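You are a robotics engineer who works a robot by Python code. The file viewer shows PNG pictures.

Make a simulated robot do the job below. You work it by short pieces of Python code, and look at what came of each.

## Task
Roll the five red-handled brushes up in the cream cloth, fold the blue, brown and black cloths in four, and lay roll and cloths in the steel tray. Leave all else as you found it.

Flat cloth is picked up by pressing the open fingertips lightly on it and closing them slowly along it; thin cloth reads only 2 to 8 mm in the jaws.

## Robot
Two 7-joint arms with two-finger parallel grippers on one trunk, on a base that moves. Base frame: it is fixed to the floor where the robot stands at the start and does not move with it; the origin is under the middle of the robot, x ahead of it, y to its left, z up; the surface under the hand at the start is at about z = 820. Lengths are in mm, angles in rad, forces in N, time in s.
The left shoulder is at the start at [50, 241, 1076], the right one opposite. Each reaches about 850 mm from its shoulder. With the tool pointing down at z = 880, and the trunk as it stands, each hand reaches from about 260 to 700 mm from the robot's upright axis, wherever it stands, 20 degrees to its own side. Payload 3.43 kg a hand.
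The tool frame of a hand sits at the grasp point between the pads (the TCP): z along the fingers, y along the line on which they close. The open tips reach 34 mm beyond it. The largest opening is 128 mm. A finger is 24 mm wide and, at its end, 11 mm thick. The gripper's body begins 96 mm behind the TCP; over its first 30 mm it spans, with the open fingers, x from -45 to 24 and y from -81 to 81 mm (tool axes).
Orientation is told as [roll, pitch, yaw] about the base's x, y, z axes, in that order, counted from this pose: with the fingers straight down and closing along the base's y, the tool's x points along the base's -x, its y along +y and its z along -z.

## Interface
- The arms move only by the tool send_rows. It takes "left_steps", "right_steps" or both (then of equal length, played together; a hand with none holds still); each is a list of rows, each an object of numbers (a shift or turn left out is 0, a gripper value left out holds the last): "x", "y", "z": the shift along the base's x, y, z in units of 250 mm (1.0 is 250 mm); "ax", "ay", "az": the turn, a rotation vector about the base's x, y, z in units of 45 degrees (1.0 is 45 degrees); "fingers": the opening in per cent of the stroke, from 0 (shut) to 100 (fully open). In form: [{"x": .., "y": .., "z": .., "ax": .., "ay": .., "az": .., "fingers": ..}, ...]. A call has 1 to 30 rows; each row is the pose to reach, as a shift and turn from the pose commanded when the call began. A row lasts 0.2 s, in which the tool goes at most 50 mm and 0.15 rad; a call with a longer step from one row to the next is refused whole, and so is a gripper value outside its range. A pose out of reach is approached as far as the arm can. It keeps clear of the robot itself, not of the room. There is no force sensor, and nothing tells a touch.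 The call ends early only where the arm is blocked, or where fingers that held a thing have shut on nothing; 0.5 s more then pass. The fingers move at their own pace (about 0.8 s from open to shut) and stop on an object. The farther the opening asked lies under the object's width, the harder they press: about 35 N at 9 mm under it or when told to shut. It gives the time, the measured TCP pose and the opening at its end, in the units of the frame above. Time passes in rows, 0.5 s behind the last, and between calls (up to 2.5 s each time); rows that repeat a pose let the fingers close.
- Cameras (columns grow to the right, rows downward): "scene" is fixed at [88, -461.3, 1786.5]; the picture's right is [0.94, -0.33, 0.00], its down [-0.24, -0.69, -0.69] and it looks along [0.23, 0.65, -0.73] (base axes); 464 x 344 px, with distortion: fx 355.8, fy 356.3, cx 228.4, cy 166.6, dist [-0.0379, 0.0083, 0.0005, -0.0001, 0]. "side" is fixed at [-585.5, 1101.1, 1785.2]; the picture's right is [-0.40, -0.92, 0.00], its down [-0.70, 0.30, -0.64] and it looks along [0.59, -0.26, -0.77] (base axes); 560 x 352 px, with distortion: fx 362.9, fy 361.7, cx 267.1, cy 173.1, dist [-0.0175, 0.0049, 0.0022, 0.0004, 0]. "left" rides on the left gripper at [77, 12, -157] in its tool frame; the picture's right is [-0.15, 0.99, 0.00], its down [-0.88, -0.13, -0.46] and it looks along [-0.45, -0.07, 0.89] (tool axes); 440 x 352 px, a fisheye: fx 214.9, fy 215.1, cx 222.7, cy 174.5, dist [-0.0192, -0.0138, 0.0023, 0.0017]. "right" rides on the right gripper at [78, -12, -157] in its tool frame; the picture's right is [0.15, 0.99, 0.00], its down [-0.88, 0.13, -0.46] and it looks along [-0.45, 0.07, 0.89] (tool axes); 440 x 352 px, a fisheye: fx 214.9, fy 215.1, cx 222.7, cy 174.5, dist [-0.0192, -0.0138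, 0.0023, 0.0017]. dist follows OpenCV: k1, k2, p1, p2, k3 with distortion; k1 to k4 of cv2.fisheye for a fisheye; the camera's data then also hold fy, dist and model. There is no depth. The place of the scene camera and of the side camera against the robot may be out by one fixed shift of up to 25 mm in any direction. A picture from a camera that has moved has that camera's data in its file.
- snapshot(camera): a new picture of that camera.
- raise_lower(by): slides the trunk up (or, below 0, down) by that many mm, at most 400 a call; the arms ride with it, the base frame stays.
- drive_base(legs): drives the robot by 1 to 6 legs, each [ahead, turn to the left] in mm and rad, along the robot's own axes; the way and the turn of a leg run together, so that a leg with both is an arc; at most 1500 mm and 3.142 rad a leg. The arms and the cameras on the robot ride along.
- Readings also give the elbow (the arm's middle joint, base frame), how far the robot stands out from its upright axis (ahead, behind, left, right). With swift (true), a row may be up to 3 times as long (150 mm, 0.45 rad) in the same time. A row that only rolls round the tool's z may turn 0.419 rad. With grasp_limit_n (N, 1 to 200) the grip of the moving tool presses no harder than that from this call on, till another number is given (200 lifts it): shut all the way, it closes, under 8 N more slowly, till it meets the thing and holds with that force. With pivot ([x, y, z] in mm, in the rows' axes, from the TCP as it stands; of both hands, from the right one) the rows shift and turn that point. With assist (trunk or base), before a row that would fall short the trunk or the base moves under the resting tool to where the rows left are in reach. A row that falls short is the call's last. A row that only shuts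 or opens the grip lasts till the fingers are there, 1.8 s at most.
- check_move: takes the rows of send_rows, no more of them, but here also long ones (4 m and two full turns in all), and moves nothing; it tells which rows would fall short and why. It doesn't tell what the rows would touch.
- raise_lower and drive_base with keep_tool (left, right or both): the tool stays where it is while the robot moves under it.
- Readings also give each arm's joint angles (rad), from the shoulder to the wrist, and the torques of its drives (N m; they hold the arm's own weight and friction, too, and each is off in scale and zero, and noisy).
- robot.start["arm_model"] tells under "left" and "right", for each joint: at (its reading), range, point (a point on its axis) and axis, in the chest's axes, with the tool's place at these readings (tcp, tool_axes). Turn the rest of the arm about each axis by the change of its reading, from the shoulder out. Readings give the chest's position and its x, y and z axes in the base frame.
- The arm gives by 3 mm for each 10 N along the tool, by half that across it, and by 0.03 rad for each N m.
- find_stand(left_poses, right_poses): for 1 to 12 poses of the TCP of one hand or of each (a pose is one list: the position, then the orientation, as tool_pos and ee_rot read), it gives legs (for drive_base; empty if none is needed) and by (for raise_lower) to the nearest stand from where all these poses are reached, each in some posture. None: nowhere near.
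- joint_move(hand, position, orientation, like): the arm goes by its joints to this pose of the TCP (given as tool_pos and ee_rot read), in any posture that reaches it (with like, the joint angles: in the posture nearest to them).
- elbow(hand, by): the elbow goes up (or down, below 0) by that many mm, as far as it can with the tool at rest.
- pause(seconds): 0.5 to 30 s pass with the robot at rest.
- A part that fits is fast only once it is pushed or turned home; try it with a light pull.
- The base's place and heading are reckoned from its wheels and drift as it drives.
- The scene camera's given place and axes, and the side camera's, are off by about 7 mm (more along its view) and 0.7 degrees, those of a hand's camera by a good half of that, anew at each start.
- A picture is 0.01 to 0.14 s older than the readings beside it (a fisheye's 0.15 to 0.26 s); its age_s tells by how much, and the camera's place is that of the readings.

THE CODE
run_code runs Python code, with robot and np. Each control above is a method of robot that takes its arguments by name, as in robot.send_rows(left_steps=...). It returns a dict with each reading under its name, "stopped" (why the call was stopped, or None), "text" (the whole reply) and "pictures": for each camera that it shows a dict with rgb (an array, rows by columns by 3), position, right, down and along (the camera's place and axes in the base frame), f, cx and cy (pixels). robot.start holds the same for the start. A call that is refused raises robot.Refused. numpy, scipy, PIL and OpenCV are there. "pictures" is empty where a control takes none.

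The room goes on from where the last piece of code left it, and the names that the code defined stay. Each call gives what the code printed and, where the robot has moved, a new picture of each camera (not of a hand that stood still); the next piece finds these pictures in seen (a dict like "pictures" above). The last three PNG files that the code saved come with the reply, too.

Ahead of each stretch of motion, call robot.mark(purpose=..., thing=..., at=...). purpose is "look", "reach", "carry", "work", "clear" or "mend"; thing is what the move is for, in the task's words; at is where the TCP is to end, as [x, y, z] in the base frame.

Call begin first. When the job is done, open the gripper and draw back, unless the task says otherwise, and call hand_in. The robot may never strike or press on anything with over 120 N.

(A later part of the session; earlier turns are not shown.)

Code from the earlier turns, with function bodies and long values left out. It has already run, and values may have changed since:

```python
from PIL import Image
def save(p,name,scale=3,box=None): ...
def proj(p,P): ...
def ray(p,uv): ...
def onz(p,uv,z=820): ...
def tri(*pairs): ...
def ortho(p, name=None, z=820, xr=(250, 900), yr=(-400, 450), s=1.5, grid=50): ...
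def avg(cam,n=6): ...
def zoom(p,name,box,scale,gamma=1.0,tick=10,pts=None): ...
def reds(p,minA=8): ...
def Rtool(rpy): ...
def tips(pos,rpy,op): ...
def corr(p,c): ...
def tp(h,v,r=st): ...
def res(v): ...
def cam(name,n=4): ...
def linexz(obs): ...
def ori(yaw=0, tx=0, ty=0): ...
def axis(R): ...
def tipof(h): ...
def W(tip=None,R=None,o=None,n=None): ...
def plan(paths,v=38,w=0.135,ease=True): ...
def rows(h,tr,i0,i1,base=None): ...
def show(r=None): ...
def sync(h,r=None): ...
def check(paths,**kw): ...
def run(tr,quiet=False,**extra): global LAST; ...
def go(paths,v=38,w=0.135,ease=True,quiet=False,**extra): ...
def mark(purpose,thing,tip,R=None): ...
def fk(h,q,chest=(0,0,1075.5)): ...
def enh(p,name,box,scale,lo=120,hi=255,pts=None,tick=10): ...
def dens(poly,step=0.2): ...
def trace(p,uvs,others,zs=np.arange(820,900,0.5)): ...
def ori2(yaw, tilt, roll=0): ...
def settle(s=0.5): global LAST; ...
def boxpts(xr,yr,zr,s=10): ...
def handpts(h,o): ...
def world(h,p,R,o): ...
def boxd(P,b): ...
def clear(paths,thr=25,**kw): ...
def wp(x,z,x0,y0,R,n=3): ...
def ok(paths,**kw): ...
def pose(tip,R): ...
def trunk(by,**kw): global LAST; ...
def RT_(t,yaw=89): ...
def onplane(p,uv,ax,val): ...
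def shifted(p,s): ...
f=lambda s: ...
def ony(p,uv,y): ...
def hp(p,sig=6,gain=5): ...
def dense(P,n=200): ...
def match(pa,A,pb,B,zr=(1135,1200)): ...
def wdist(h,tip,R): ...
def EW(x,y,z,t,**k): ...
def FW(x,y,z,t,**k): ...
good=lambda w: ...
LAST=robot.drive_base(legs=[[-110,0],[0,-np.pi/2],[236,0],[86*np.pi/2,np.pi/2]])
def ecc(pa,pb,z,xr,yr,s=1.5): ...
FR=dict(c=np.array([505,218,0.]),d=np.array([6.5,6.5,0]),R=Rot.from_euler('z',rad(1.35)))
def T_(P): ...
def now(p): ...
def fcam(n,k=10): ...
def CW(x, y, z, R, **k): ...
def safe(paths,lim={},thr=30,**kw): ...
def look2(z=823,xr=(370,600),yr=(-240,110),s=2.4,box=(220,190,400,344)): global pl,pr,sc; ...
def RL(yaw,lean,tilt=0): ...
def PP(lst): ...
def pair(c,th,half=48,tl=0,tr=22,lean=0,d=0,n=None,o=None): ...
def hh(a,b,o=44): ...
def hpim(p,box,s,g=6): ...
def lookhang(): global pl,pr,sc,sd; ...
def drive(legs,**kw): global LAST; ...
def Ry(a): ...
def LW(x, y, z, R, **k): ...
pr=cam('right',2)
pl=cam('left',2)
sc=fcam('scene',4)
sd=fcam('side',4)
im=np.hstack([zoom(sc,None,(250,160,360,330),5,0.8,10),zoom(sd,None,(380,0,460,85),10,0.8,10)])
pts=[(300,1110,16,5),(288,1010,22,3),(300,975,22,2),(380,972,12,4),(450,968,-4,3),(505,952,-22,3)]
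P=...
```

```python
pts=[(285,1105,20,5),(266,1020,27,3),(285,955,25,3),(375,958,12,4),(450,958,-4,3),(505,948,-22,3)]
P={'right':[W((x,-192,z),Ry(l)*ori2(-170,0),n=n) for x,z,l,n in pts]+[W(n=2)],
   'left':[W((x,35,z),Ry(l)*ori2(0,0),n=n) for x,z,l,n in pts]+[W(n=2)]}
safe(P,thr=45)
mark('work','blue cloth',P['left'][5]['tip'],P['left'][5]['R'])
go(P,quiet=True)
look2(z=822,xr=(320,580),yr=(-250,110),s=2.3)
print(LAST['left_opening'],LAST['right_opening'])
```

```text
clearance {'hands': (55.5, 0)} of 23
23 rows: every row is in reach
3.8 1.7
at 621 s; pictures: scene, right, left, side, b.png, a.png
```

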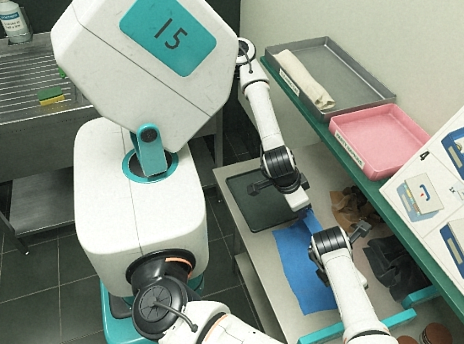

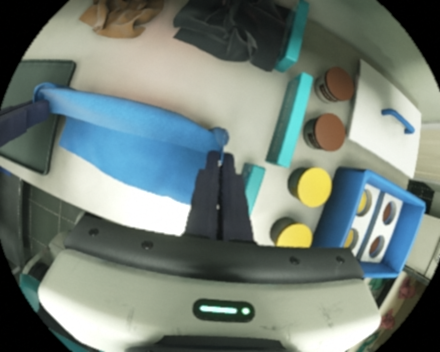

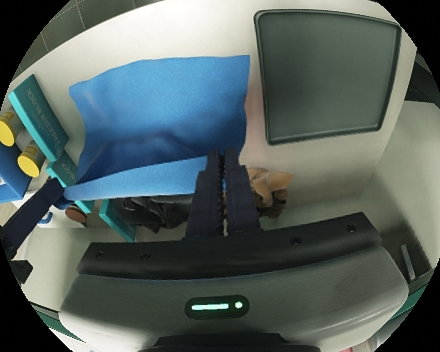

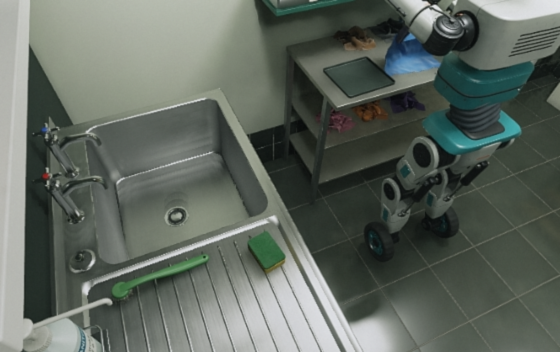

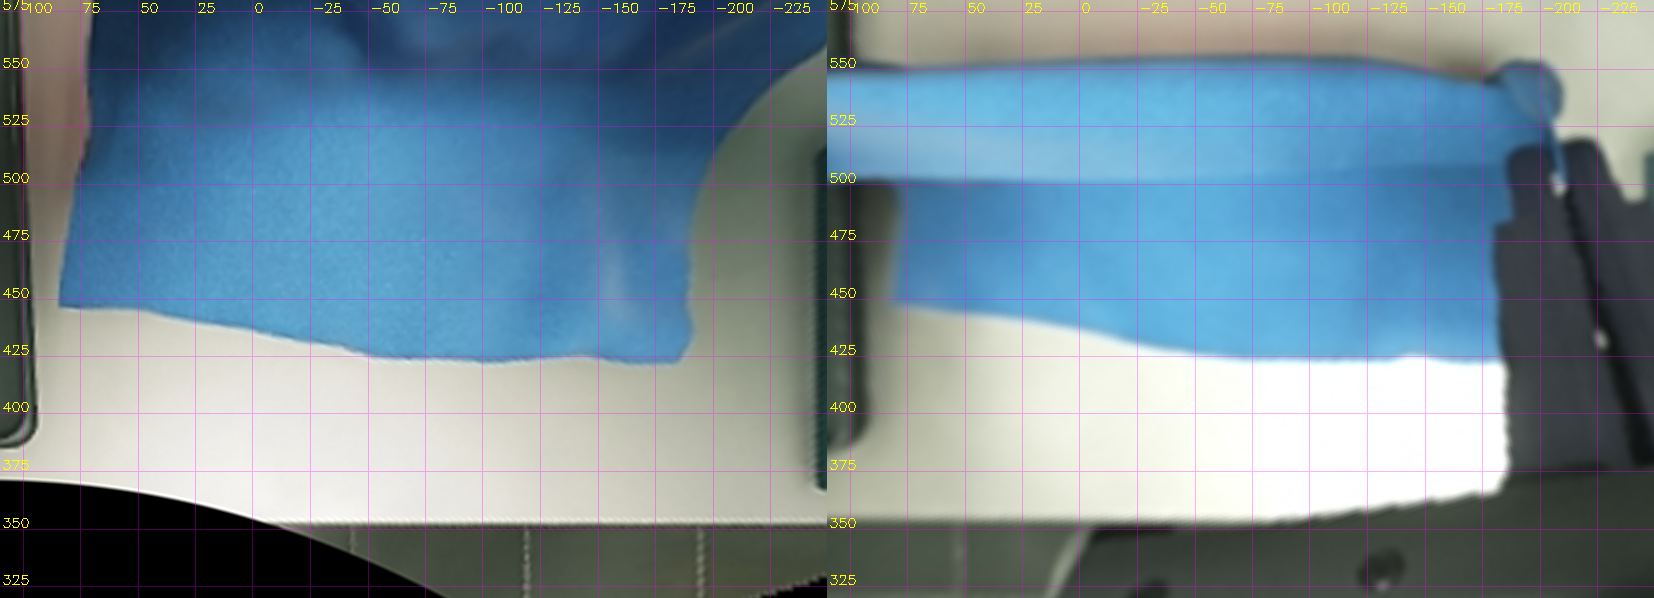

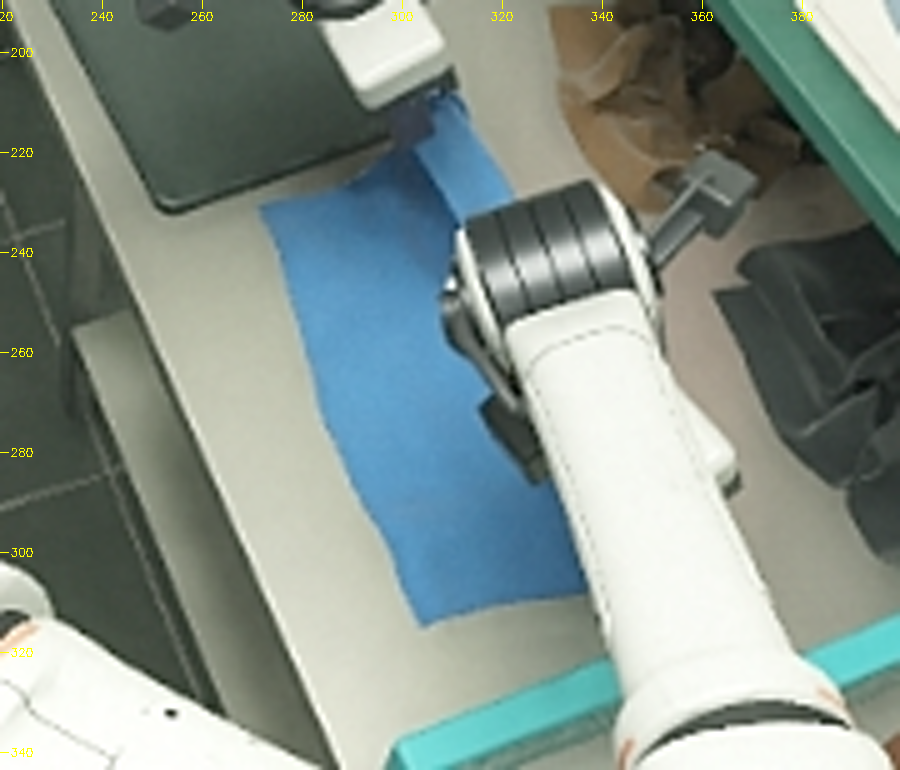

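```python
Image.fromarray(np.vstack([zoom(pl,None,(160,40,270,100),9,0.9,10),zoom(pl,None,(60,50,170,110),9,0.9,10)])).save('a.png')
zoom(pl,'b.png',(55,60,260,215),5,0.9,10)
zoom(pr,'c.png',(20,70,240,215),5,0.9,10)
```

```text
at 621 s; pictures: a.png, b.png, c.png
```

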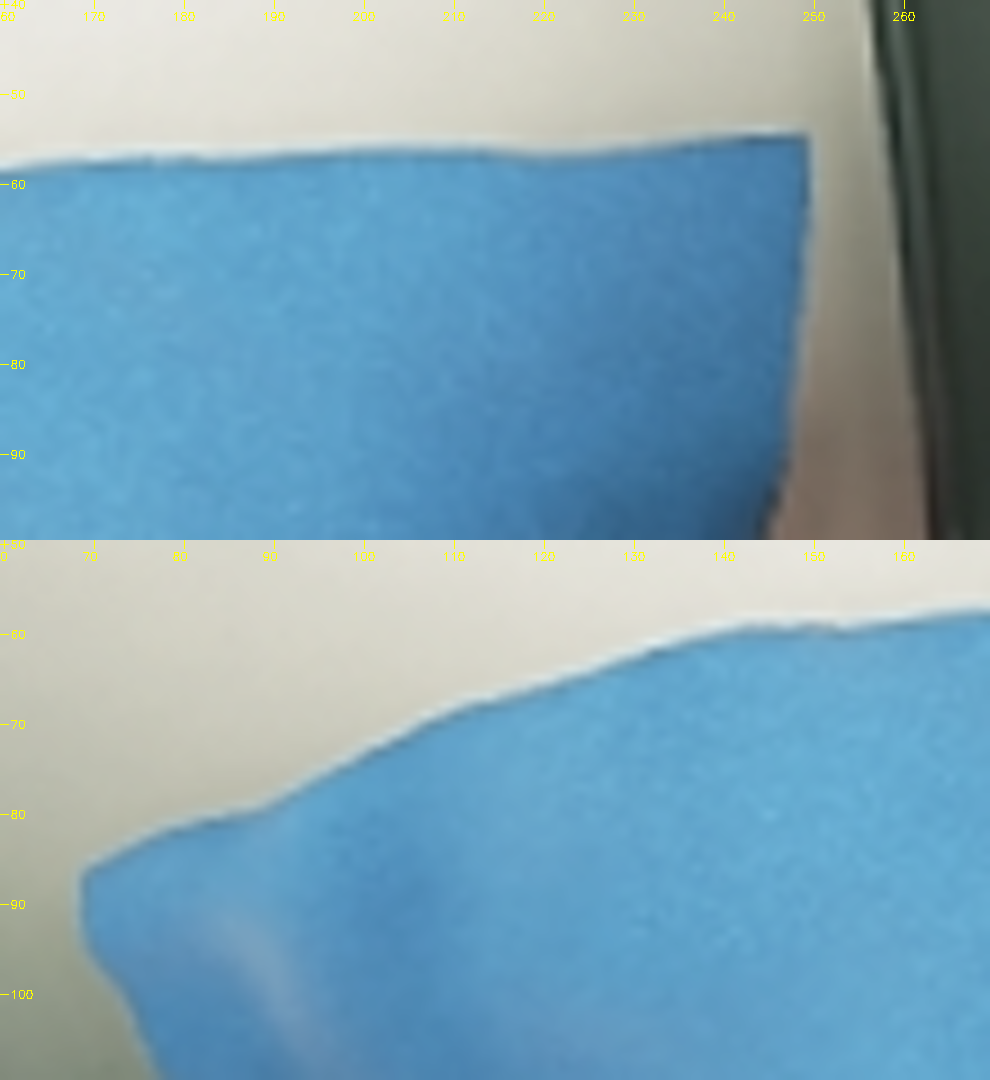

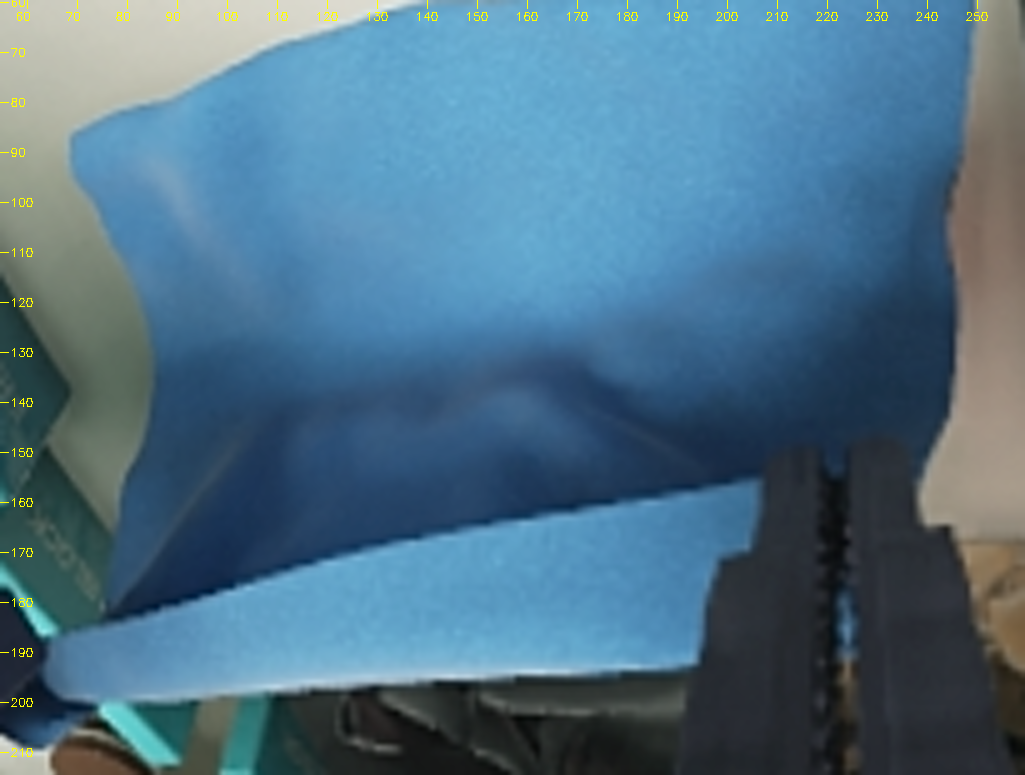

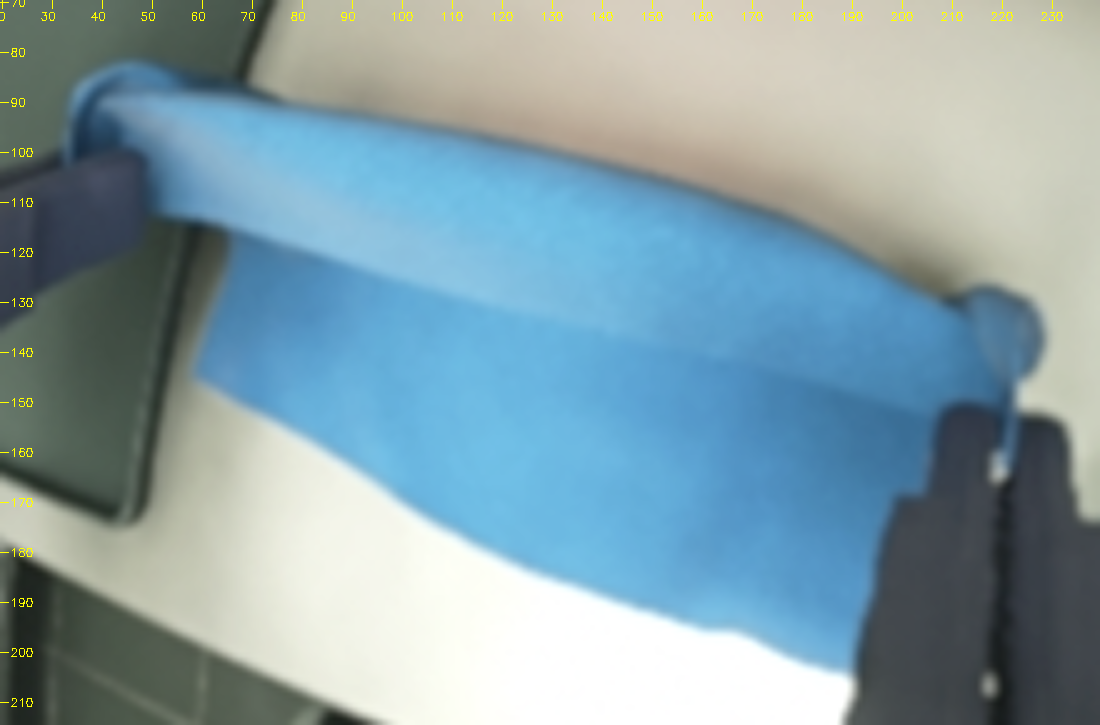

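```python
L=[((546,46,918),-27,3),((516,53,925),-20,2),((477,58,897),-10,3),((457,61,862),-5,3),((452,62,829),-3,3)]
Rr=[((526,-180,918),-27,3),((494,-173,925),-20,2),((455,-167,897),-10,3),((434,-164,862),-5,3),((429,-163,829),-3,3)]
P={'left':[W(p,Ry(t)*ori2(-5,0),n=n) for p,t,n in L]+[W(n=2)],'right':[W(p,Ry(t)*ori2(-178,0),n=n) for p,t,n in Rr]+[W(n=2)]}
safe(P,thr=40)
mark('work','blue cloth',L[-1][0],ori2(0,-3))
go(P,quiet=True)
look2(z=823,xr=(380,620),yr=(-230,110),s=2.4)
print(LAST['left_opening'],LAST['right_opening'])
```

```text
clearance {'hands': (55.8, 8), 'left-dtray': (24.0, 15), 'left-table': (8.3, 13), 'right-table': (8.4, 15)} of 16
16 rows: every row is in reach
3.8 1.7
at 624 s; pictures: scene, right, left, side, b.png, a.png
```

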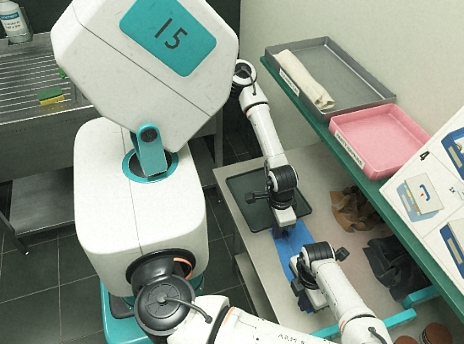

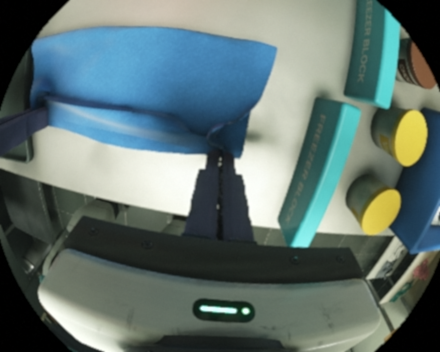

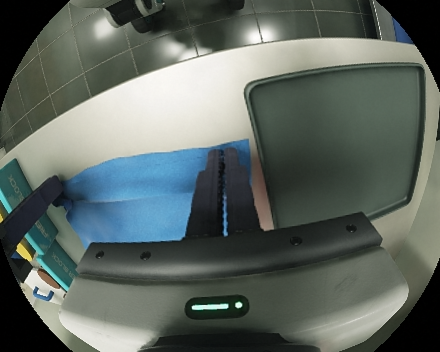

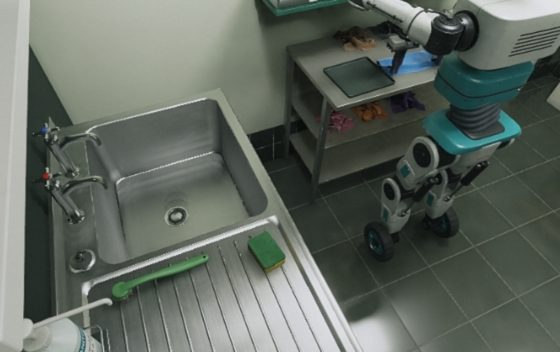

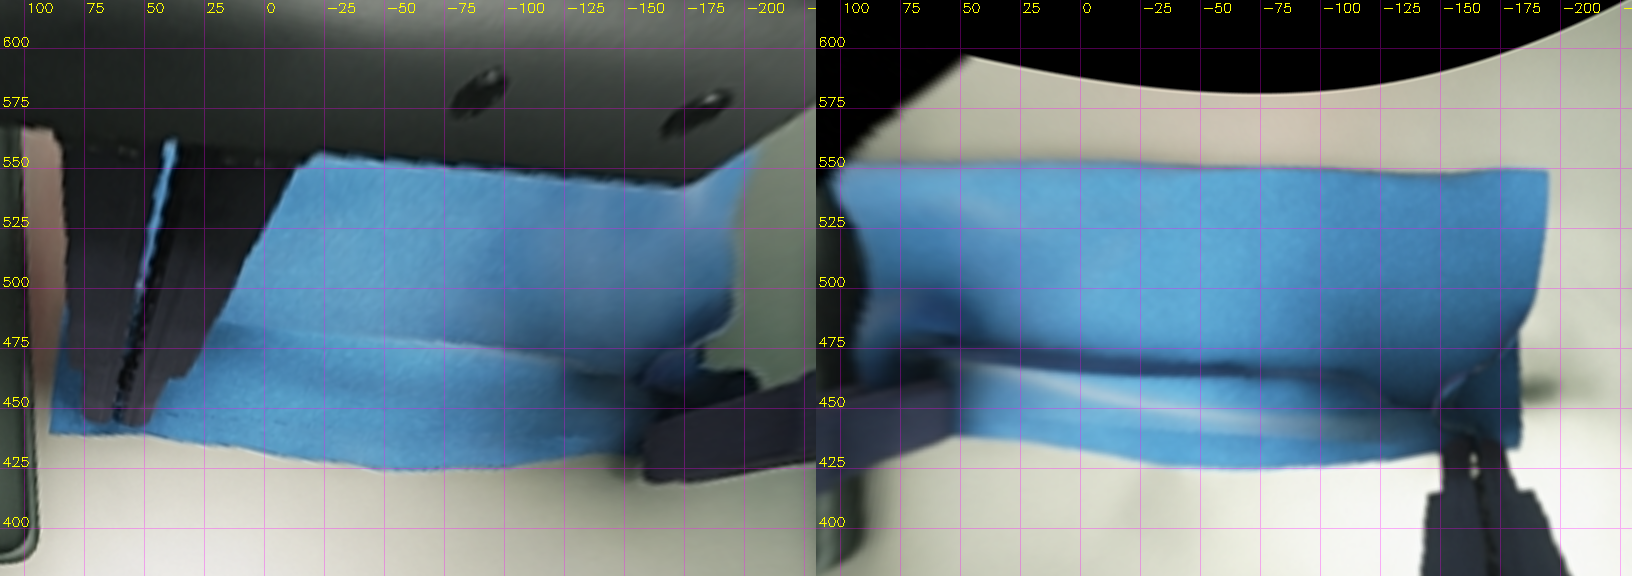

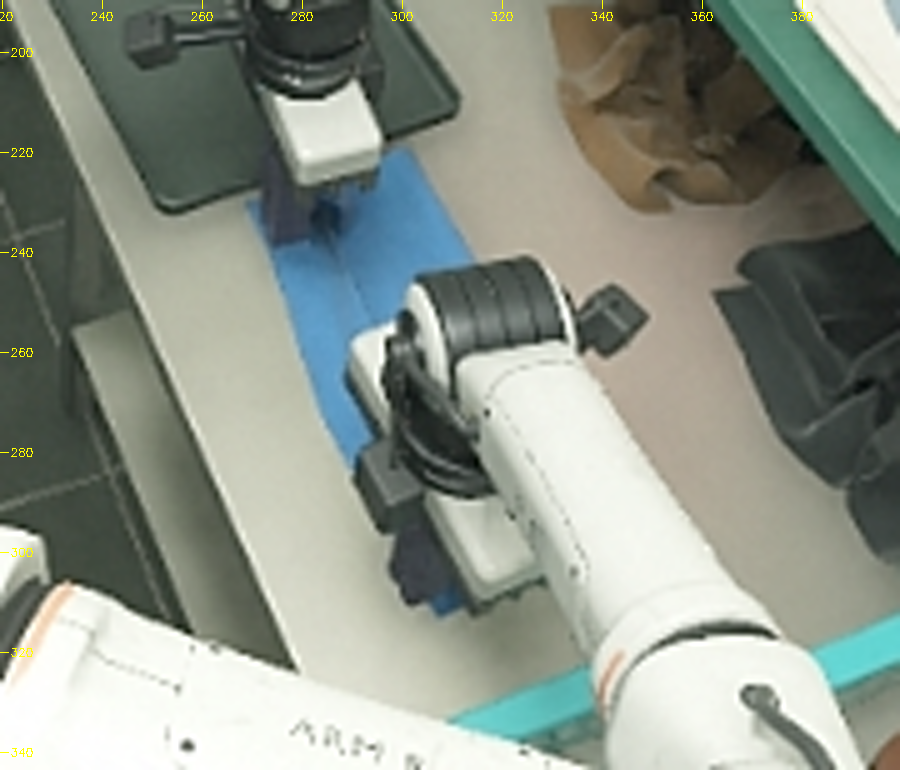

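```python
P={'left':[W((431,62,832),Ry(8)*ori2(-5,0),n=4),W(n=2)],'right':[W((410,-163,832),Ry(8)*ori2(-178,0),n=4),W(n=2)]}
safe(P,thr=40)
mark('work','blue cloth',(431,62,832),ori2(0,8))
go(P,quiet=True)
look2(z=823,xr=(380,620),yr=(-230,110),s=2.4)
zoom(pr,'c.png',(20,10,300,180),4.5,0.9,20)
```

```text
clearance {'hands': (55.7, 2), 'left-dtray': (24.0, 5), 'left-table': (9.6, 0), 'right-table': (9.6, 0)} of 6
6 rows: every row is in reach
at 625 s; pictures: scene, right, left, side, b.png, a.png, c.png
```

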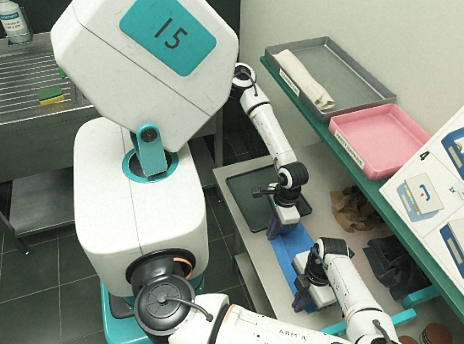

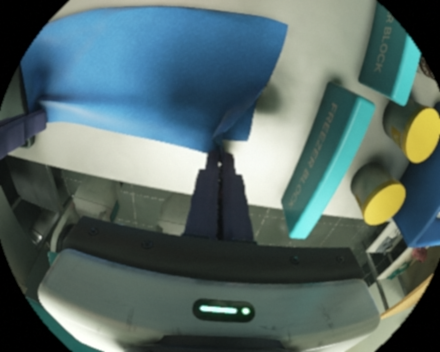

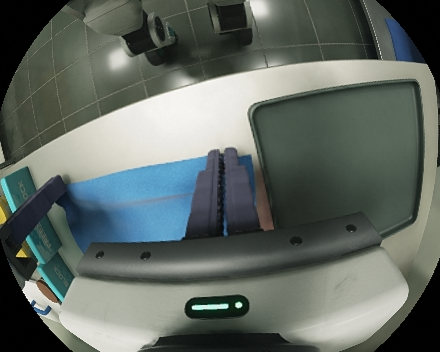

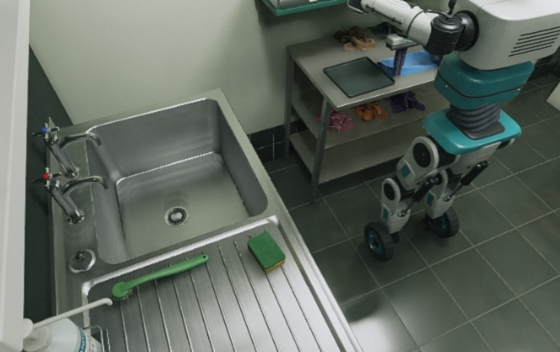

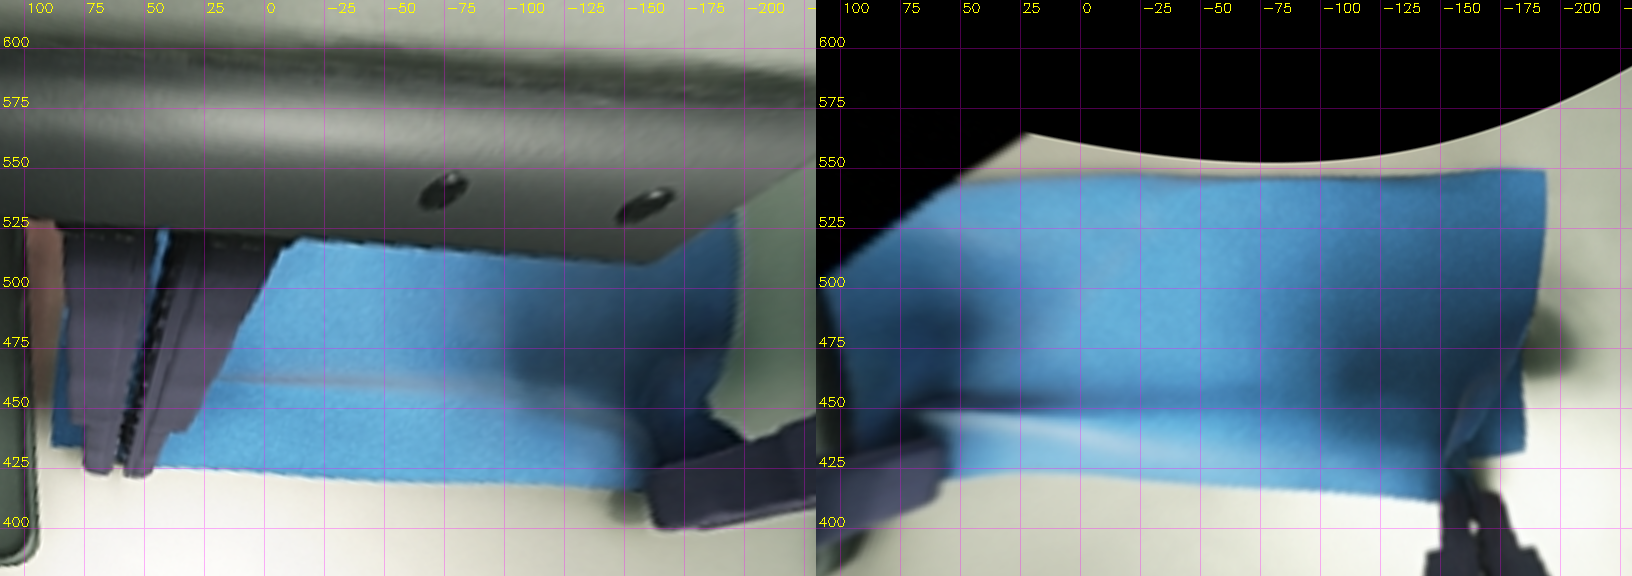

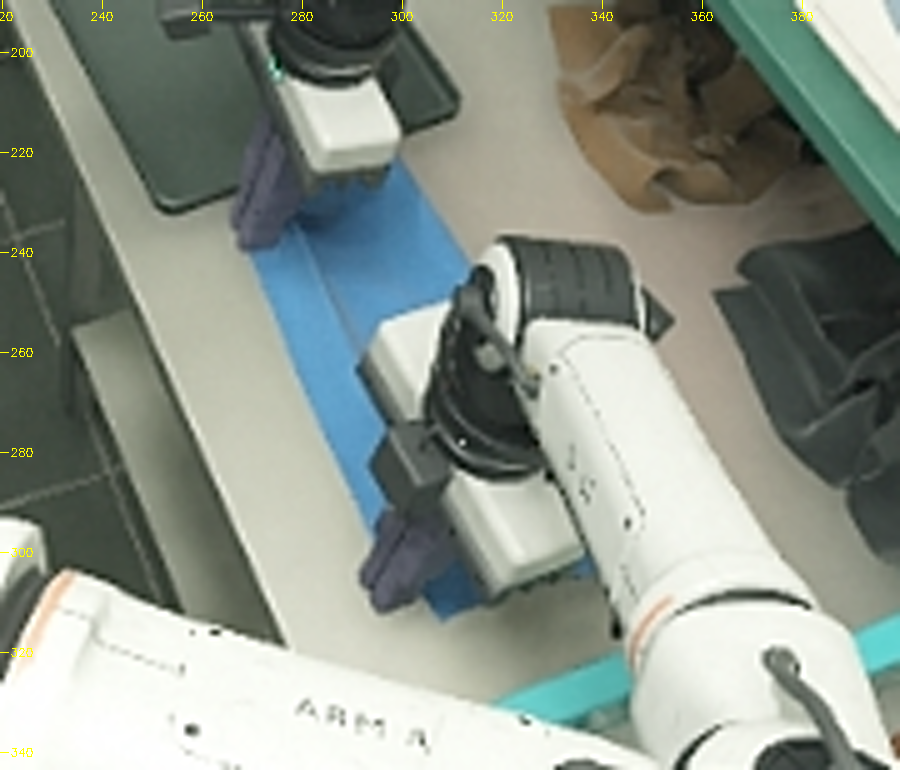

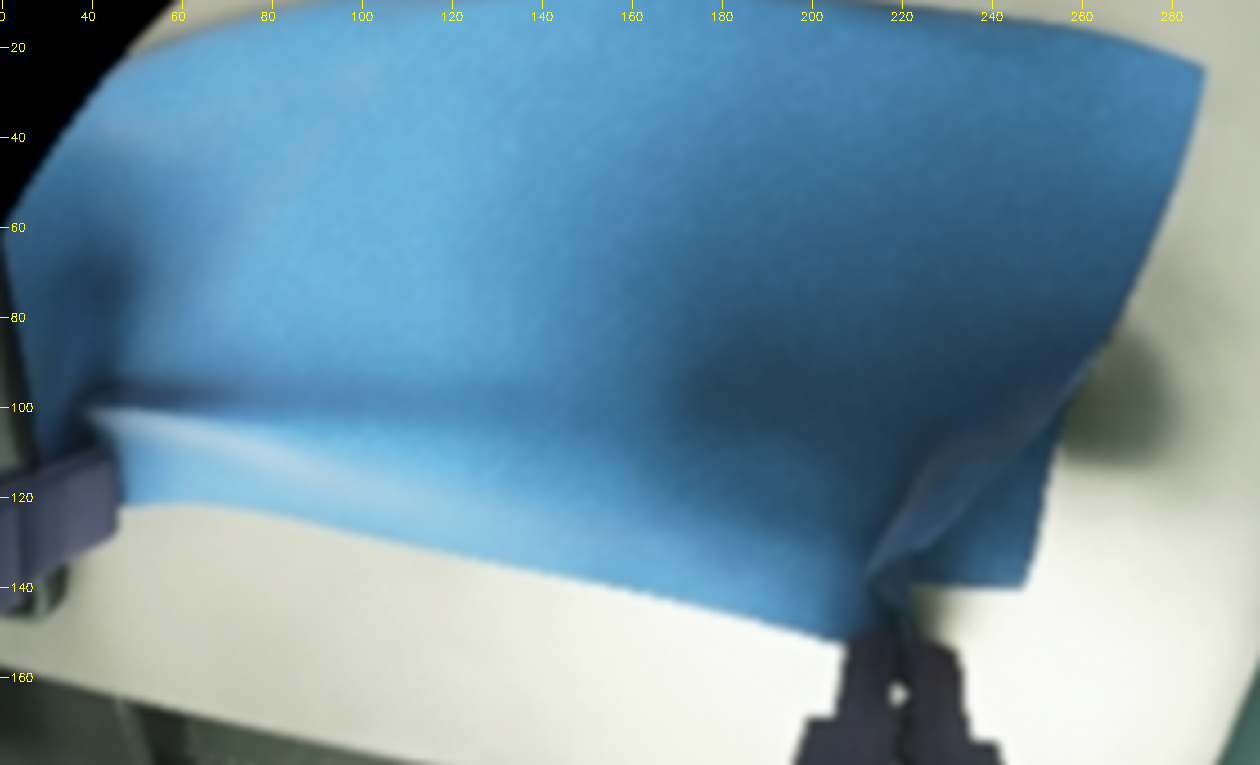

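```python
P={'left':[W((431,66,832),o=14,n=3),W((433,73,834),n=2),W((436,80,848),n=2),W((455,70,900),ori2(-3,-5),o=30,n=3),W(n=2)],
   'right':[W((412,-168,831),o=14,n=3),W((414,-186,829),n=2),W((416,-200,838),n=2),W((420,-180,900),ori2(-180,8),o=30,n=3),W(n=2)]}
safe(P,thr=40,lim={'dtray':5})
mark('clear','blue cloth',(455,70,900),ori2(0,-5))
go(P,quiet=True)
look2(z=823,xr=(380,620),yr=(-230,110),s=2.4)
im=np.hstack([zoom(pl,None,(160,90,280,210),6,0.9,20),zoom(pr,None,(160,30,280,150),6,0.9,20)]);Image.fromarray(im).save('c.png')
```

```text
clearance {'hands': (57.7, 0), 'left-dtray': (2.2, 5), 'left-table': (10.1, 1), 'right-blk1': (17.6, 6), 'right-table': (7.2, 4)} of 12
Traceback (most recent call last):
  File "code205", line 3, in <module>
    safe(P,thr=40,lim={'dtray':5})
    ~~~~^^^^^^^^^^^^^^^^^^^^^^^^^^
  File "code147", line 13, in safe
    assert v>=l,(k,v,i)
           ^^^^
AssertionError: ('left-dtray', 2.2, 5)
at 625 s; pictures: none, as the robot has not moved
```

```python
P={'left':[W((431,65,832),o=14,n=3),W((433,70,836),n=2),W((436,76,852),n=2),W((455,70,900),ori2(-3,-5),o=30,n=3),W(n=2)],
   'right':[W((412,-168,831),o=14,n=3),W((414,-186,829),n=2),W((416,-200,838),n=2),W((420,-180,900),ori2(-180,8),o=30,n=3),W(n=2)]}
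safe(P,thr=40,lim={'dtray':4})
mark('clear','blue cloth',(455,70,900),ori2(0,-5))
go(P,quiet=True)
look2(z=823,xr=(380,620),yr=(-230,110),s=2.4)
im=np.hstack([zoom(pl,None,(160,90,280,210),6,0.9,20),zoom(pr,None,(160,30,280,150),6,0.9,20)]);Image.fromarray(im).save('c.png')
```

```text
clearance {'hands': (57.4, 0), 'left-dtray': (7.0, 5), 'left-table': (10.1, 1), 'right-blk1': (17.6, 6), 'right-table': (7.2, 4)} of 12
12 rows: every row is in reach
at 628 s; pictures: scene, right, left, side, b.png, a.png, c.png
```

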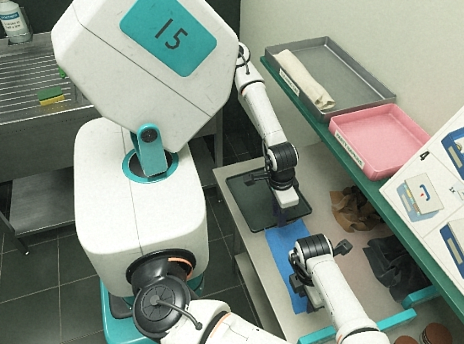

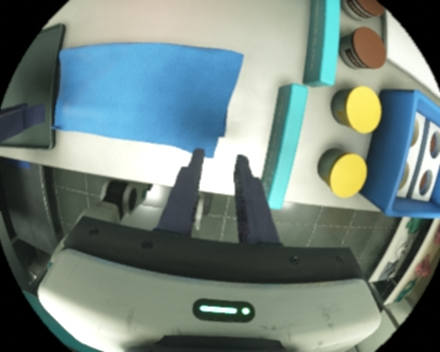

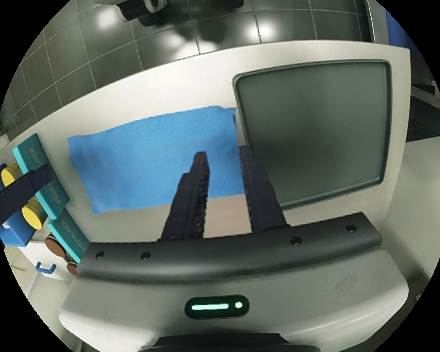

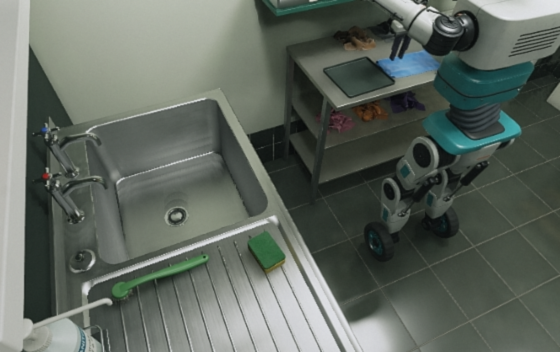

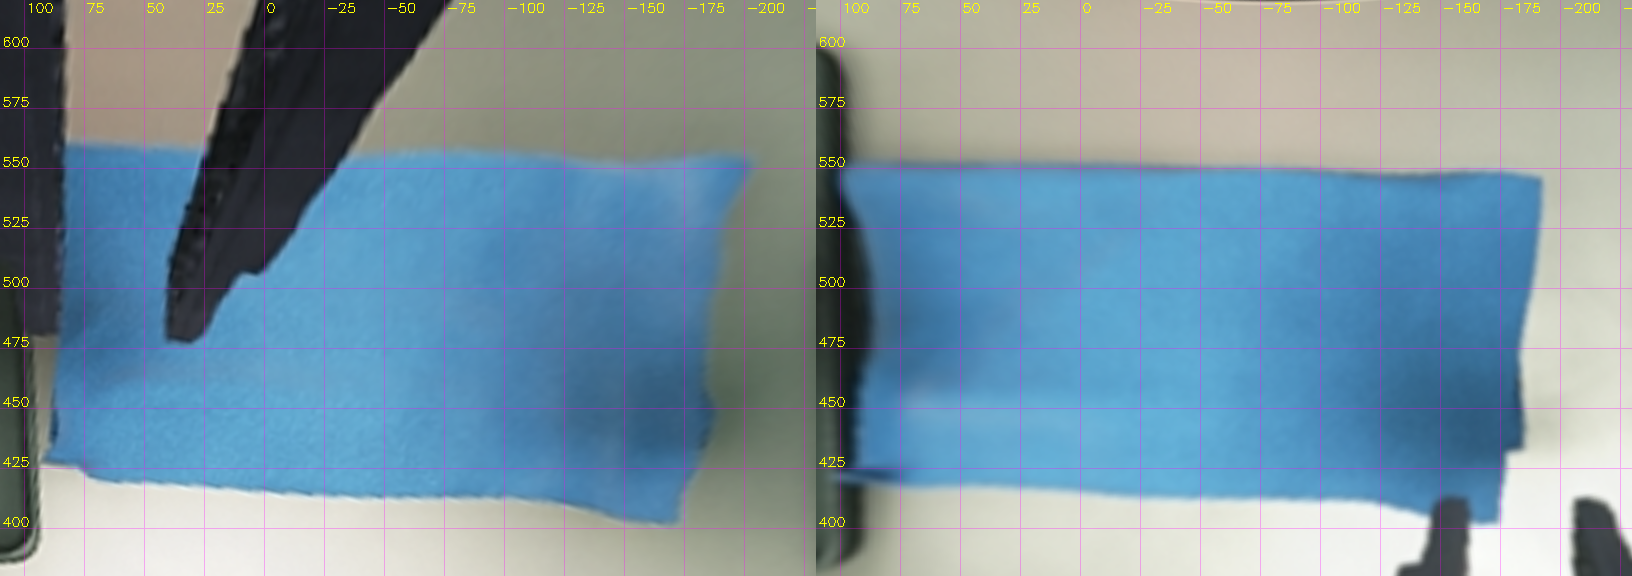

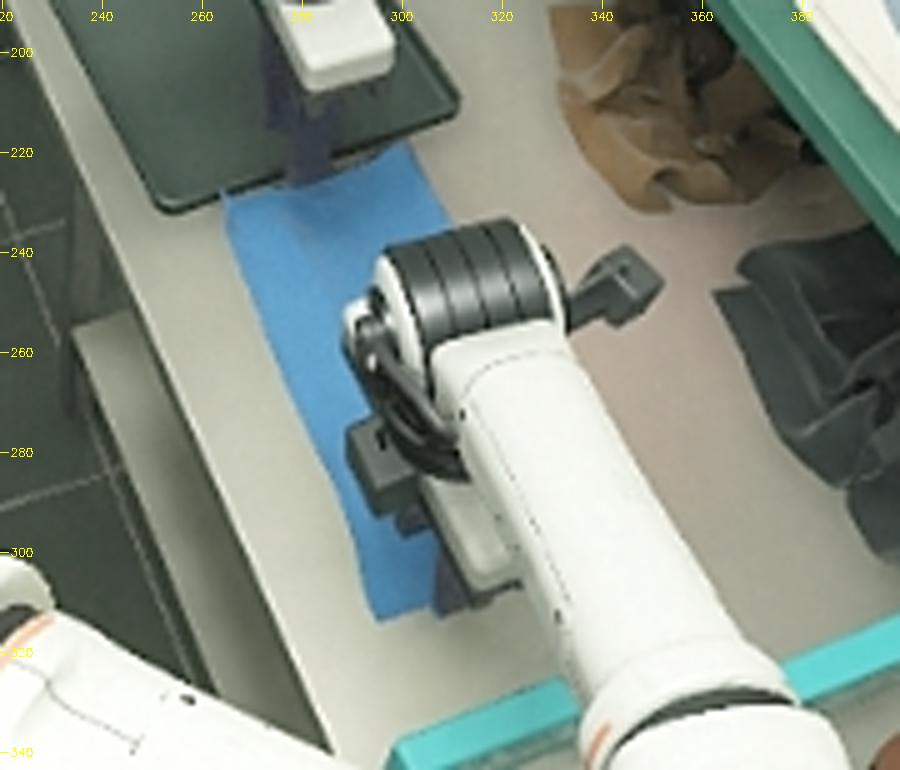

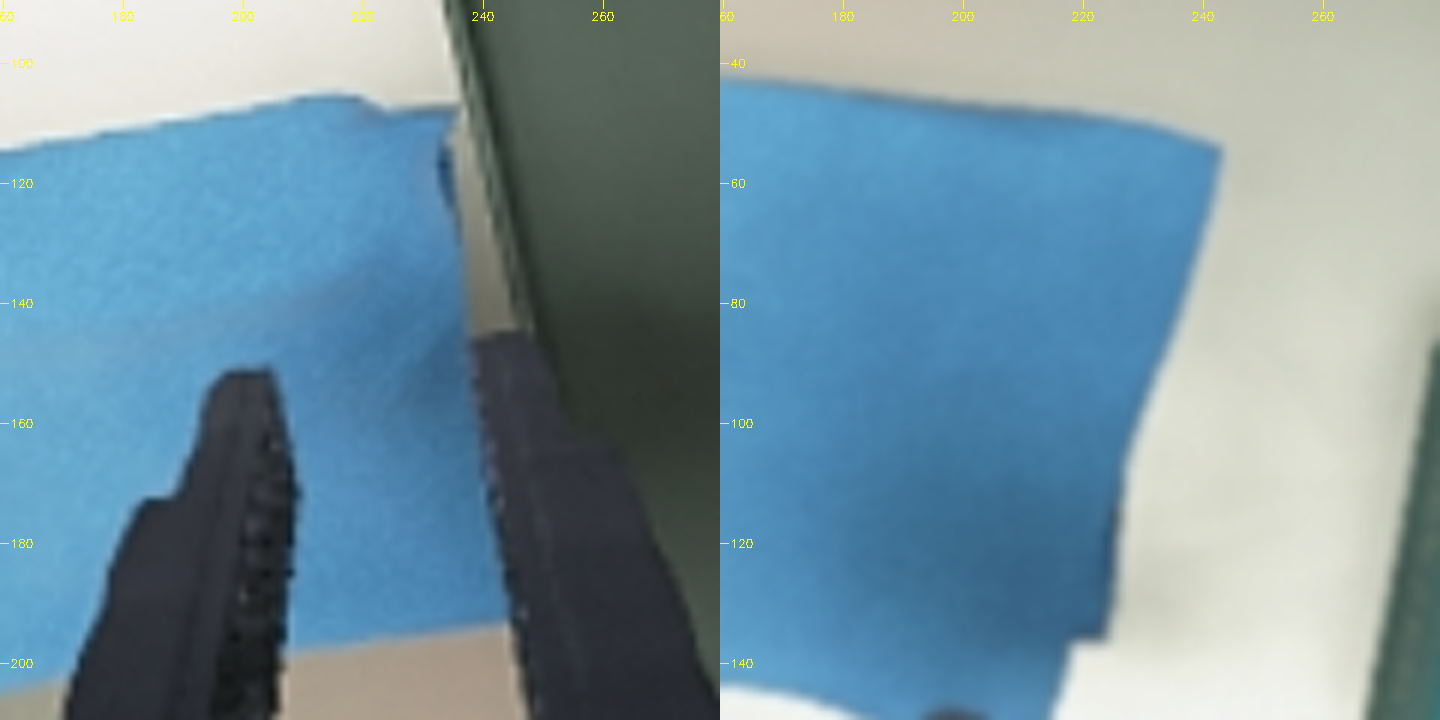

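```python
import inspect
look2(823,(370,620),(-240,130),2.0)
sd=fcam('side',6)
a=Image.fromarray(sc['rgb']).resize((928,688),Image.LANCZOS);b=Image.fromarray(sd['rgb']).resize((1094,688),Image.LANCZOS)
Image.fromarray(np.hstack([np.array(a),np.array(b)])).save('c.png')
print(LAST['text'])
```

```text
t: 627.9
left_tool_pos: [451.9, 70.0, 934.7]
left_ee_rot: [-0.002, -0.087, -0.054]
left_opening: 30.0
left_joint angles: [1.772, 0.408, -1.972, 1.963, -1.611, 1.199, -1.618]
left_joint torques: [14.01, -0.31, 5.95, -0.84, -0.03, -0.01, 0.03]
left_elbow: [404.0, 352.0, 1276.0]
right_tool_pos: [414.5, -179.5, 934.1]
right_ee_rot: [0.0, 0.145, 3.14]
right_opening: 29.8
right_joint angles: [1.841, 0.826, -2.093, 2.267, -1.789, 1.183, 1.428]
right_joint torques: [10.55, -0.92, 5.49, -0.25, 0.02, -0.02, -0.05]
right_elbow: [305.0, -450.0, 1275.0]
left joints allow a turn about the tool's z of: [1.396, -4.538]
right joints allow a turn about the tool's z of: [1.571, -4.363]
trunk travel left (down, up): [-397.0, 4.0]
robot x, y, heading: [51.9, 21.3, -0.037]
stands out: [440.0, 280.0, 410.0, 530.0]
chest position: [54.2, 16.6, 1225.4]
chest axes: [[0.9993, -0.0361, -0.0001], [0.0361, 0.9993, 0.0], [0.0001, -0.0001, 1.0]]
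at 628 s; pictures: b.png, a.png
```

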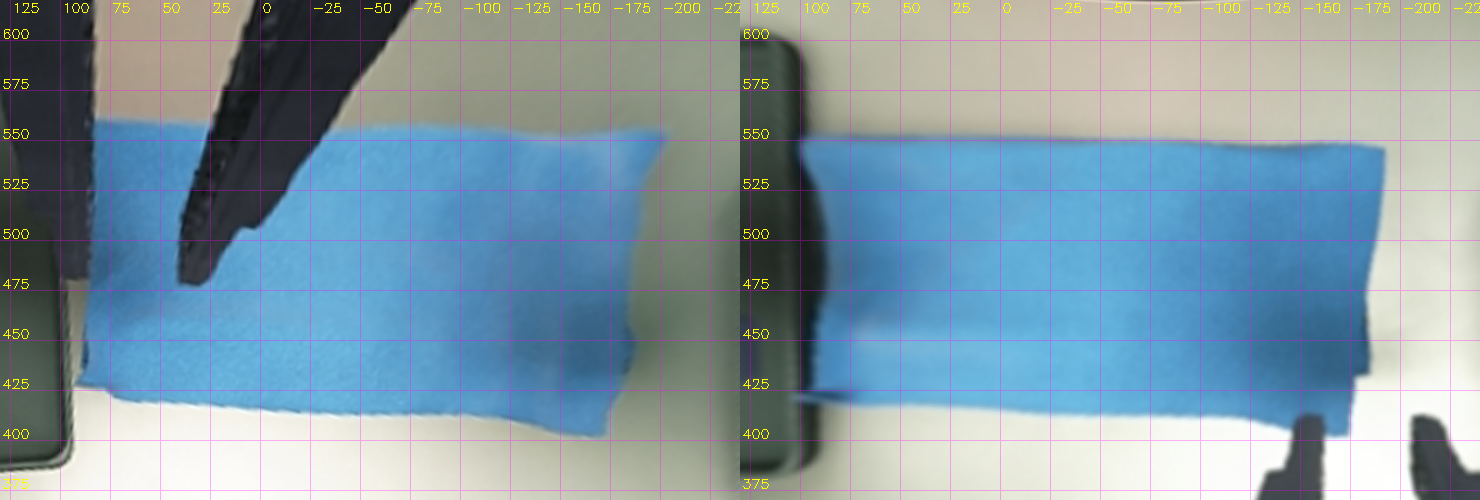

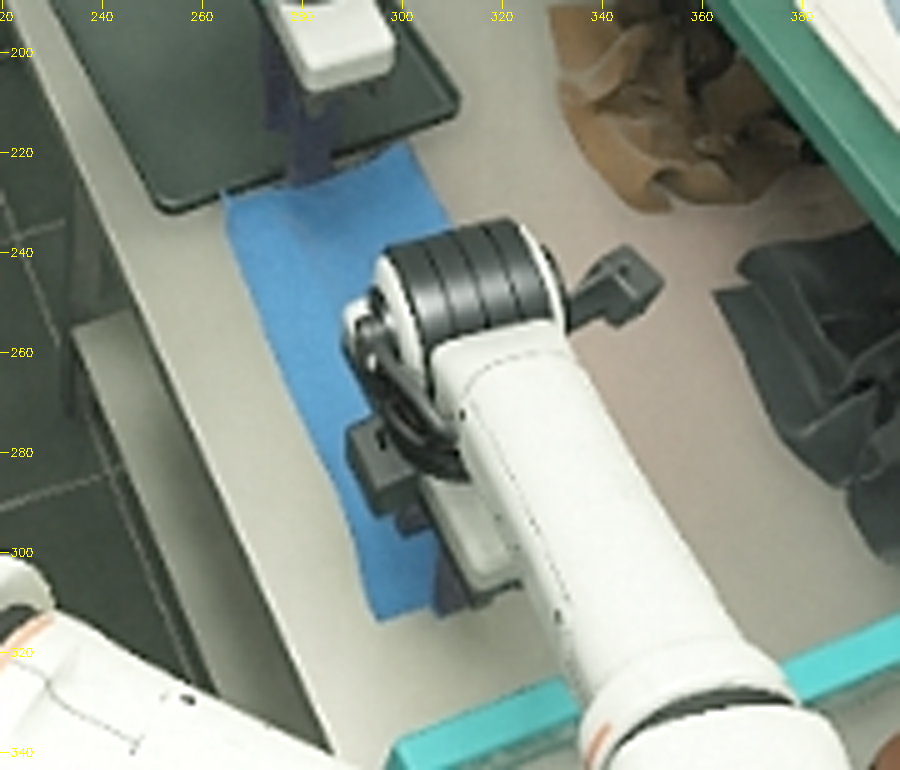

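View c.png

```text
The path c.png is not an absolute path, it should start with `/`. Maybe you meant /c.png?
```

```python
import os
print(os.getcwd())
print(FR)
Image.open('c.png').save('a.png')
```

```text
/workdir/runs/start0
{'c': array([505., 218.,   0.]), 'd': array([6.5, 6.5, 0. ]), 'R': Rotation.from_matrix(array([[ 0.99972243, -0.02355976,  0.        ],
                            [ 0.02355976,  0.99972243,  0.        ],
                            [ 0.        ,  0.        ,  1.        ]]))}
at 628 s; pictures: none, as the robot has not moved
```

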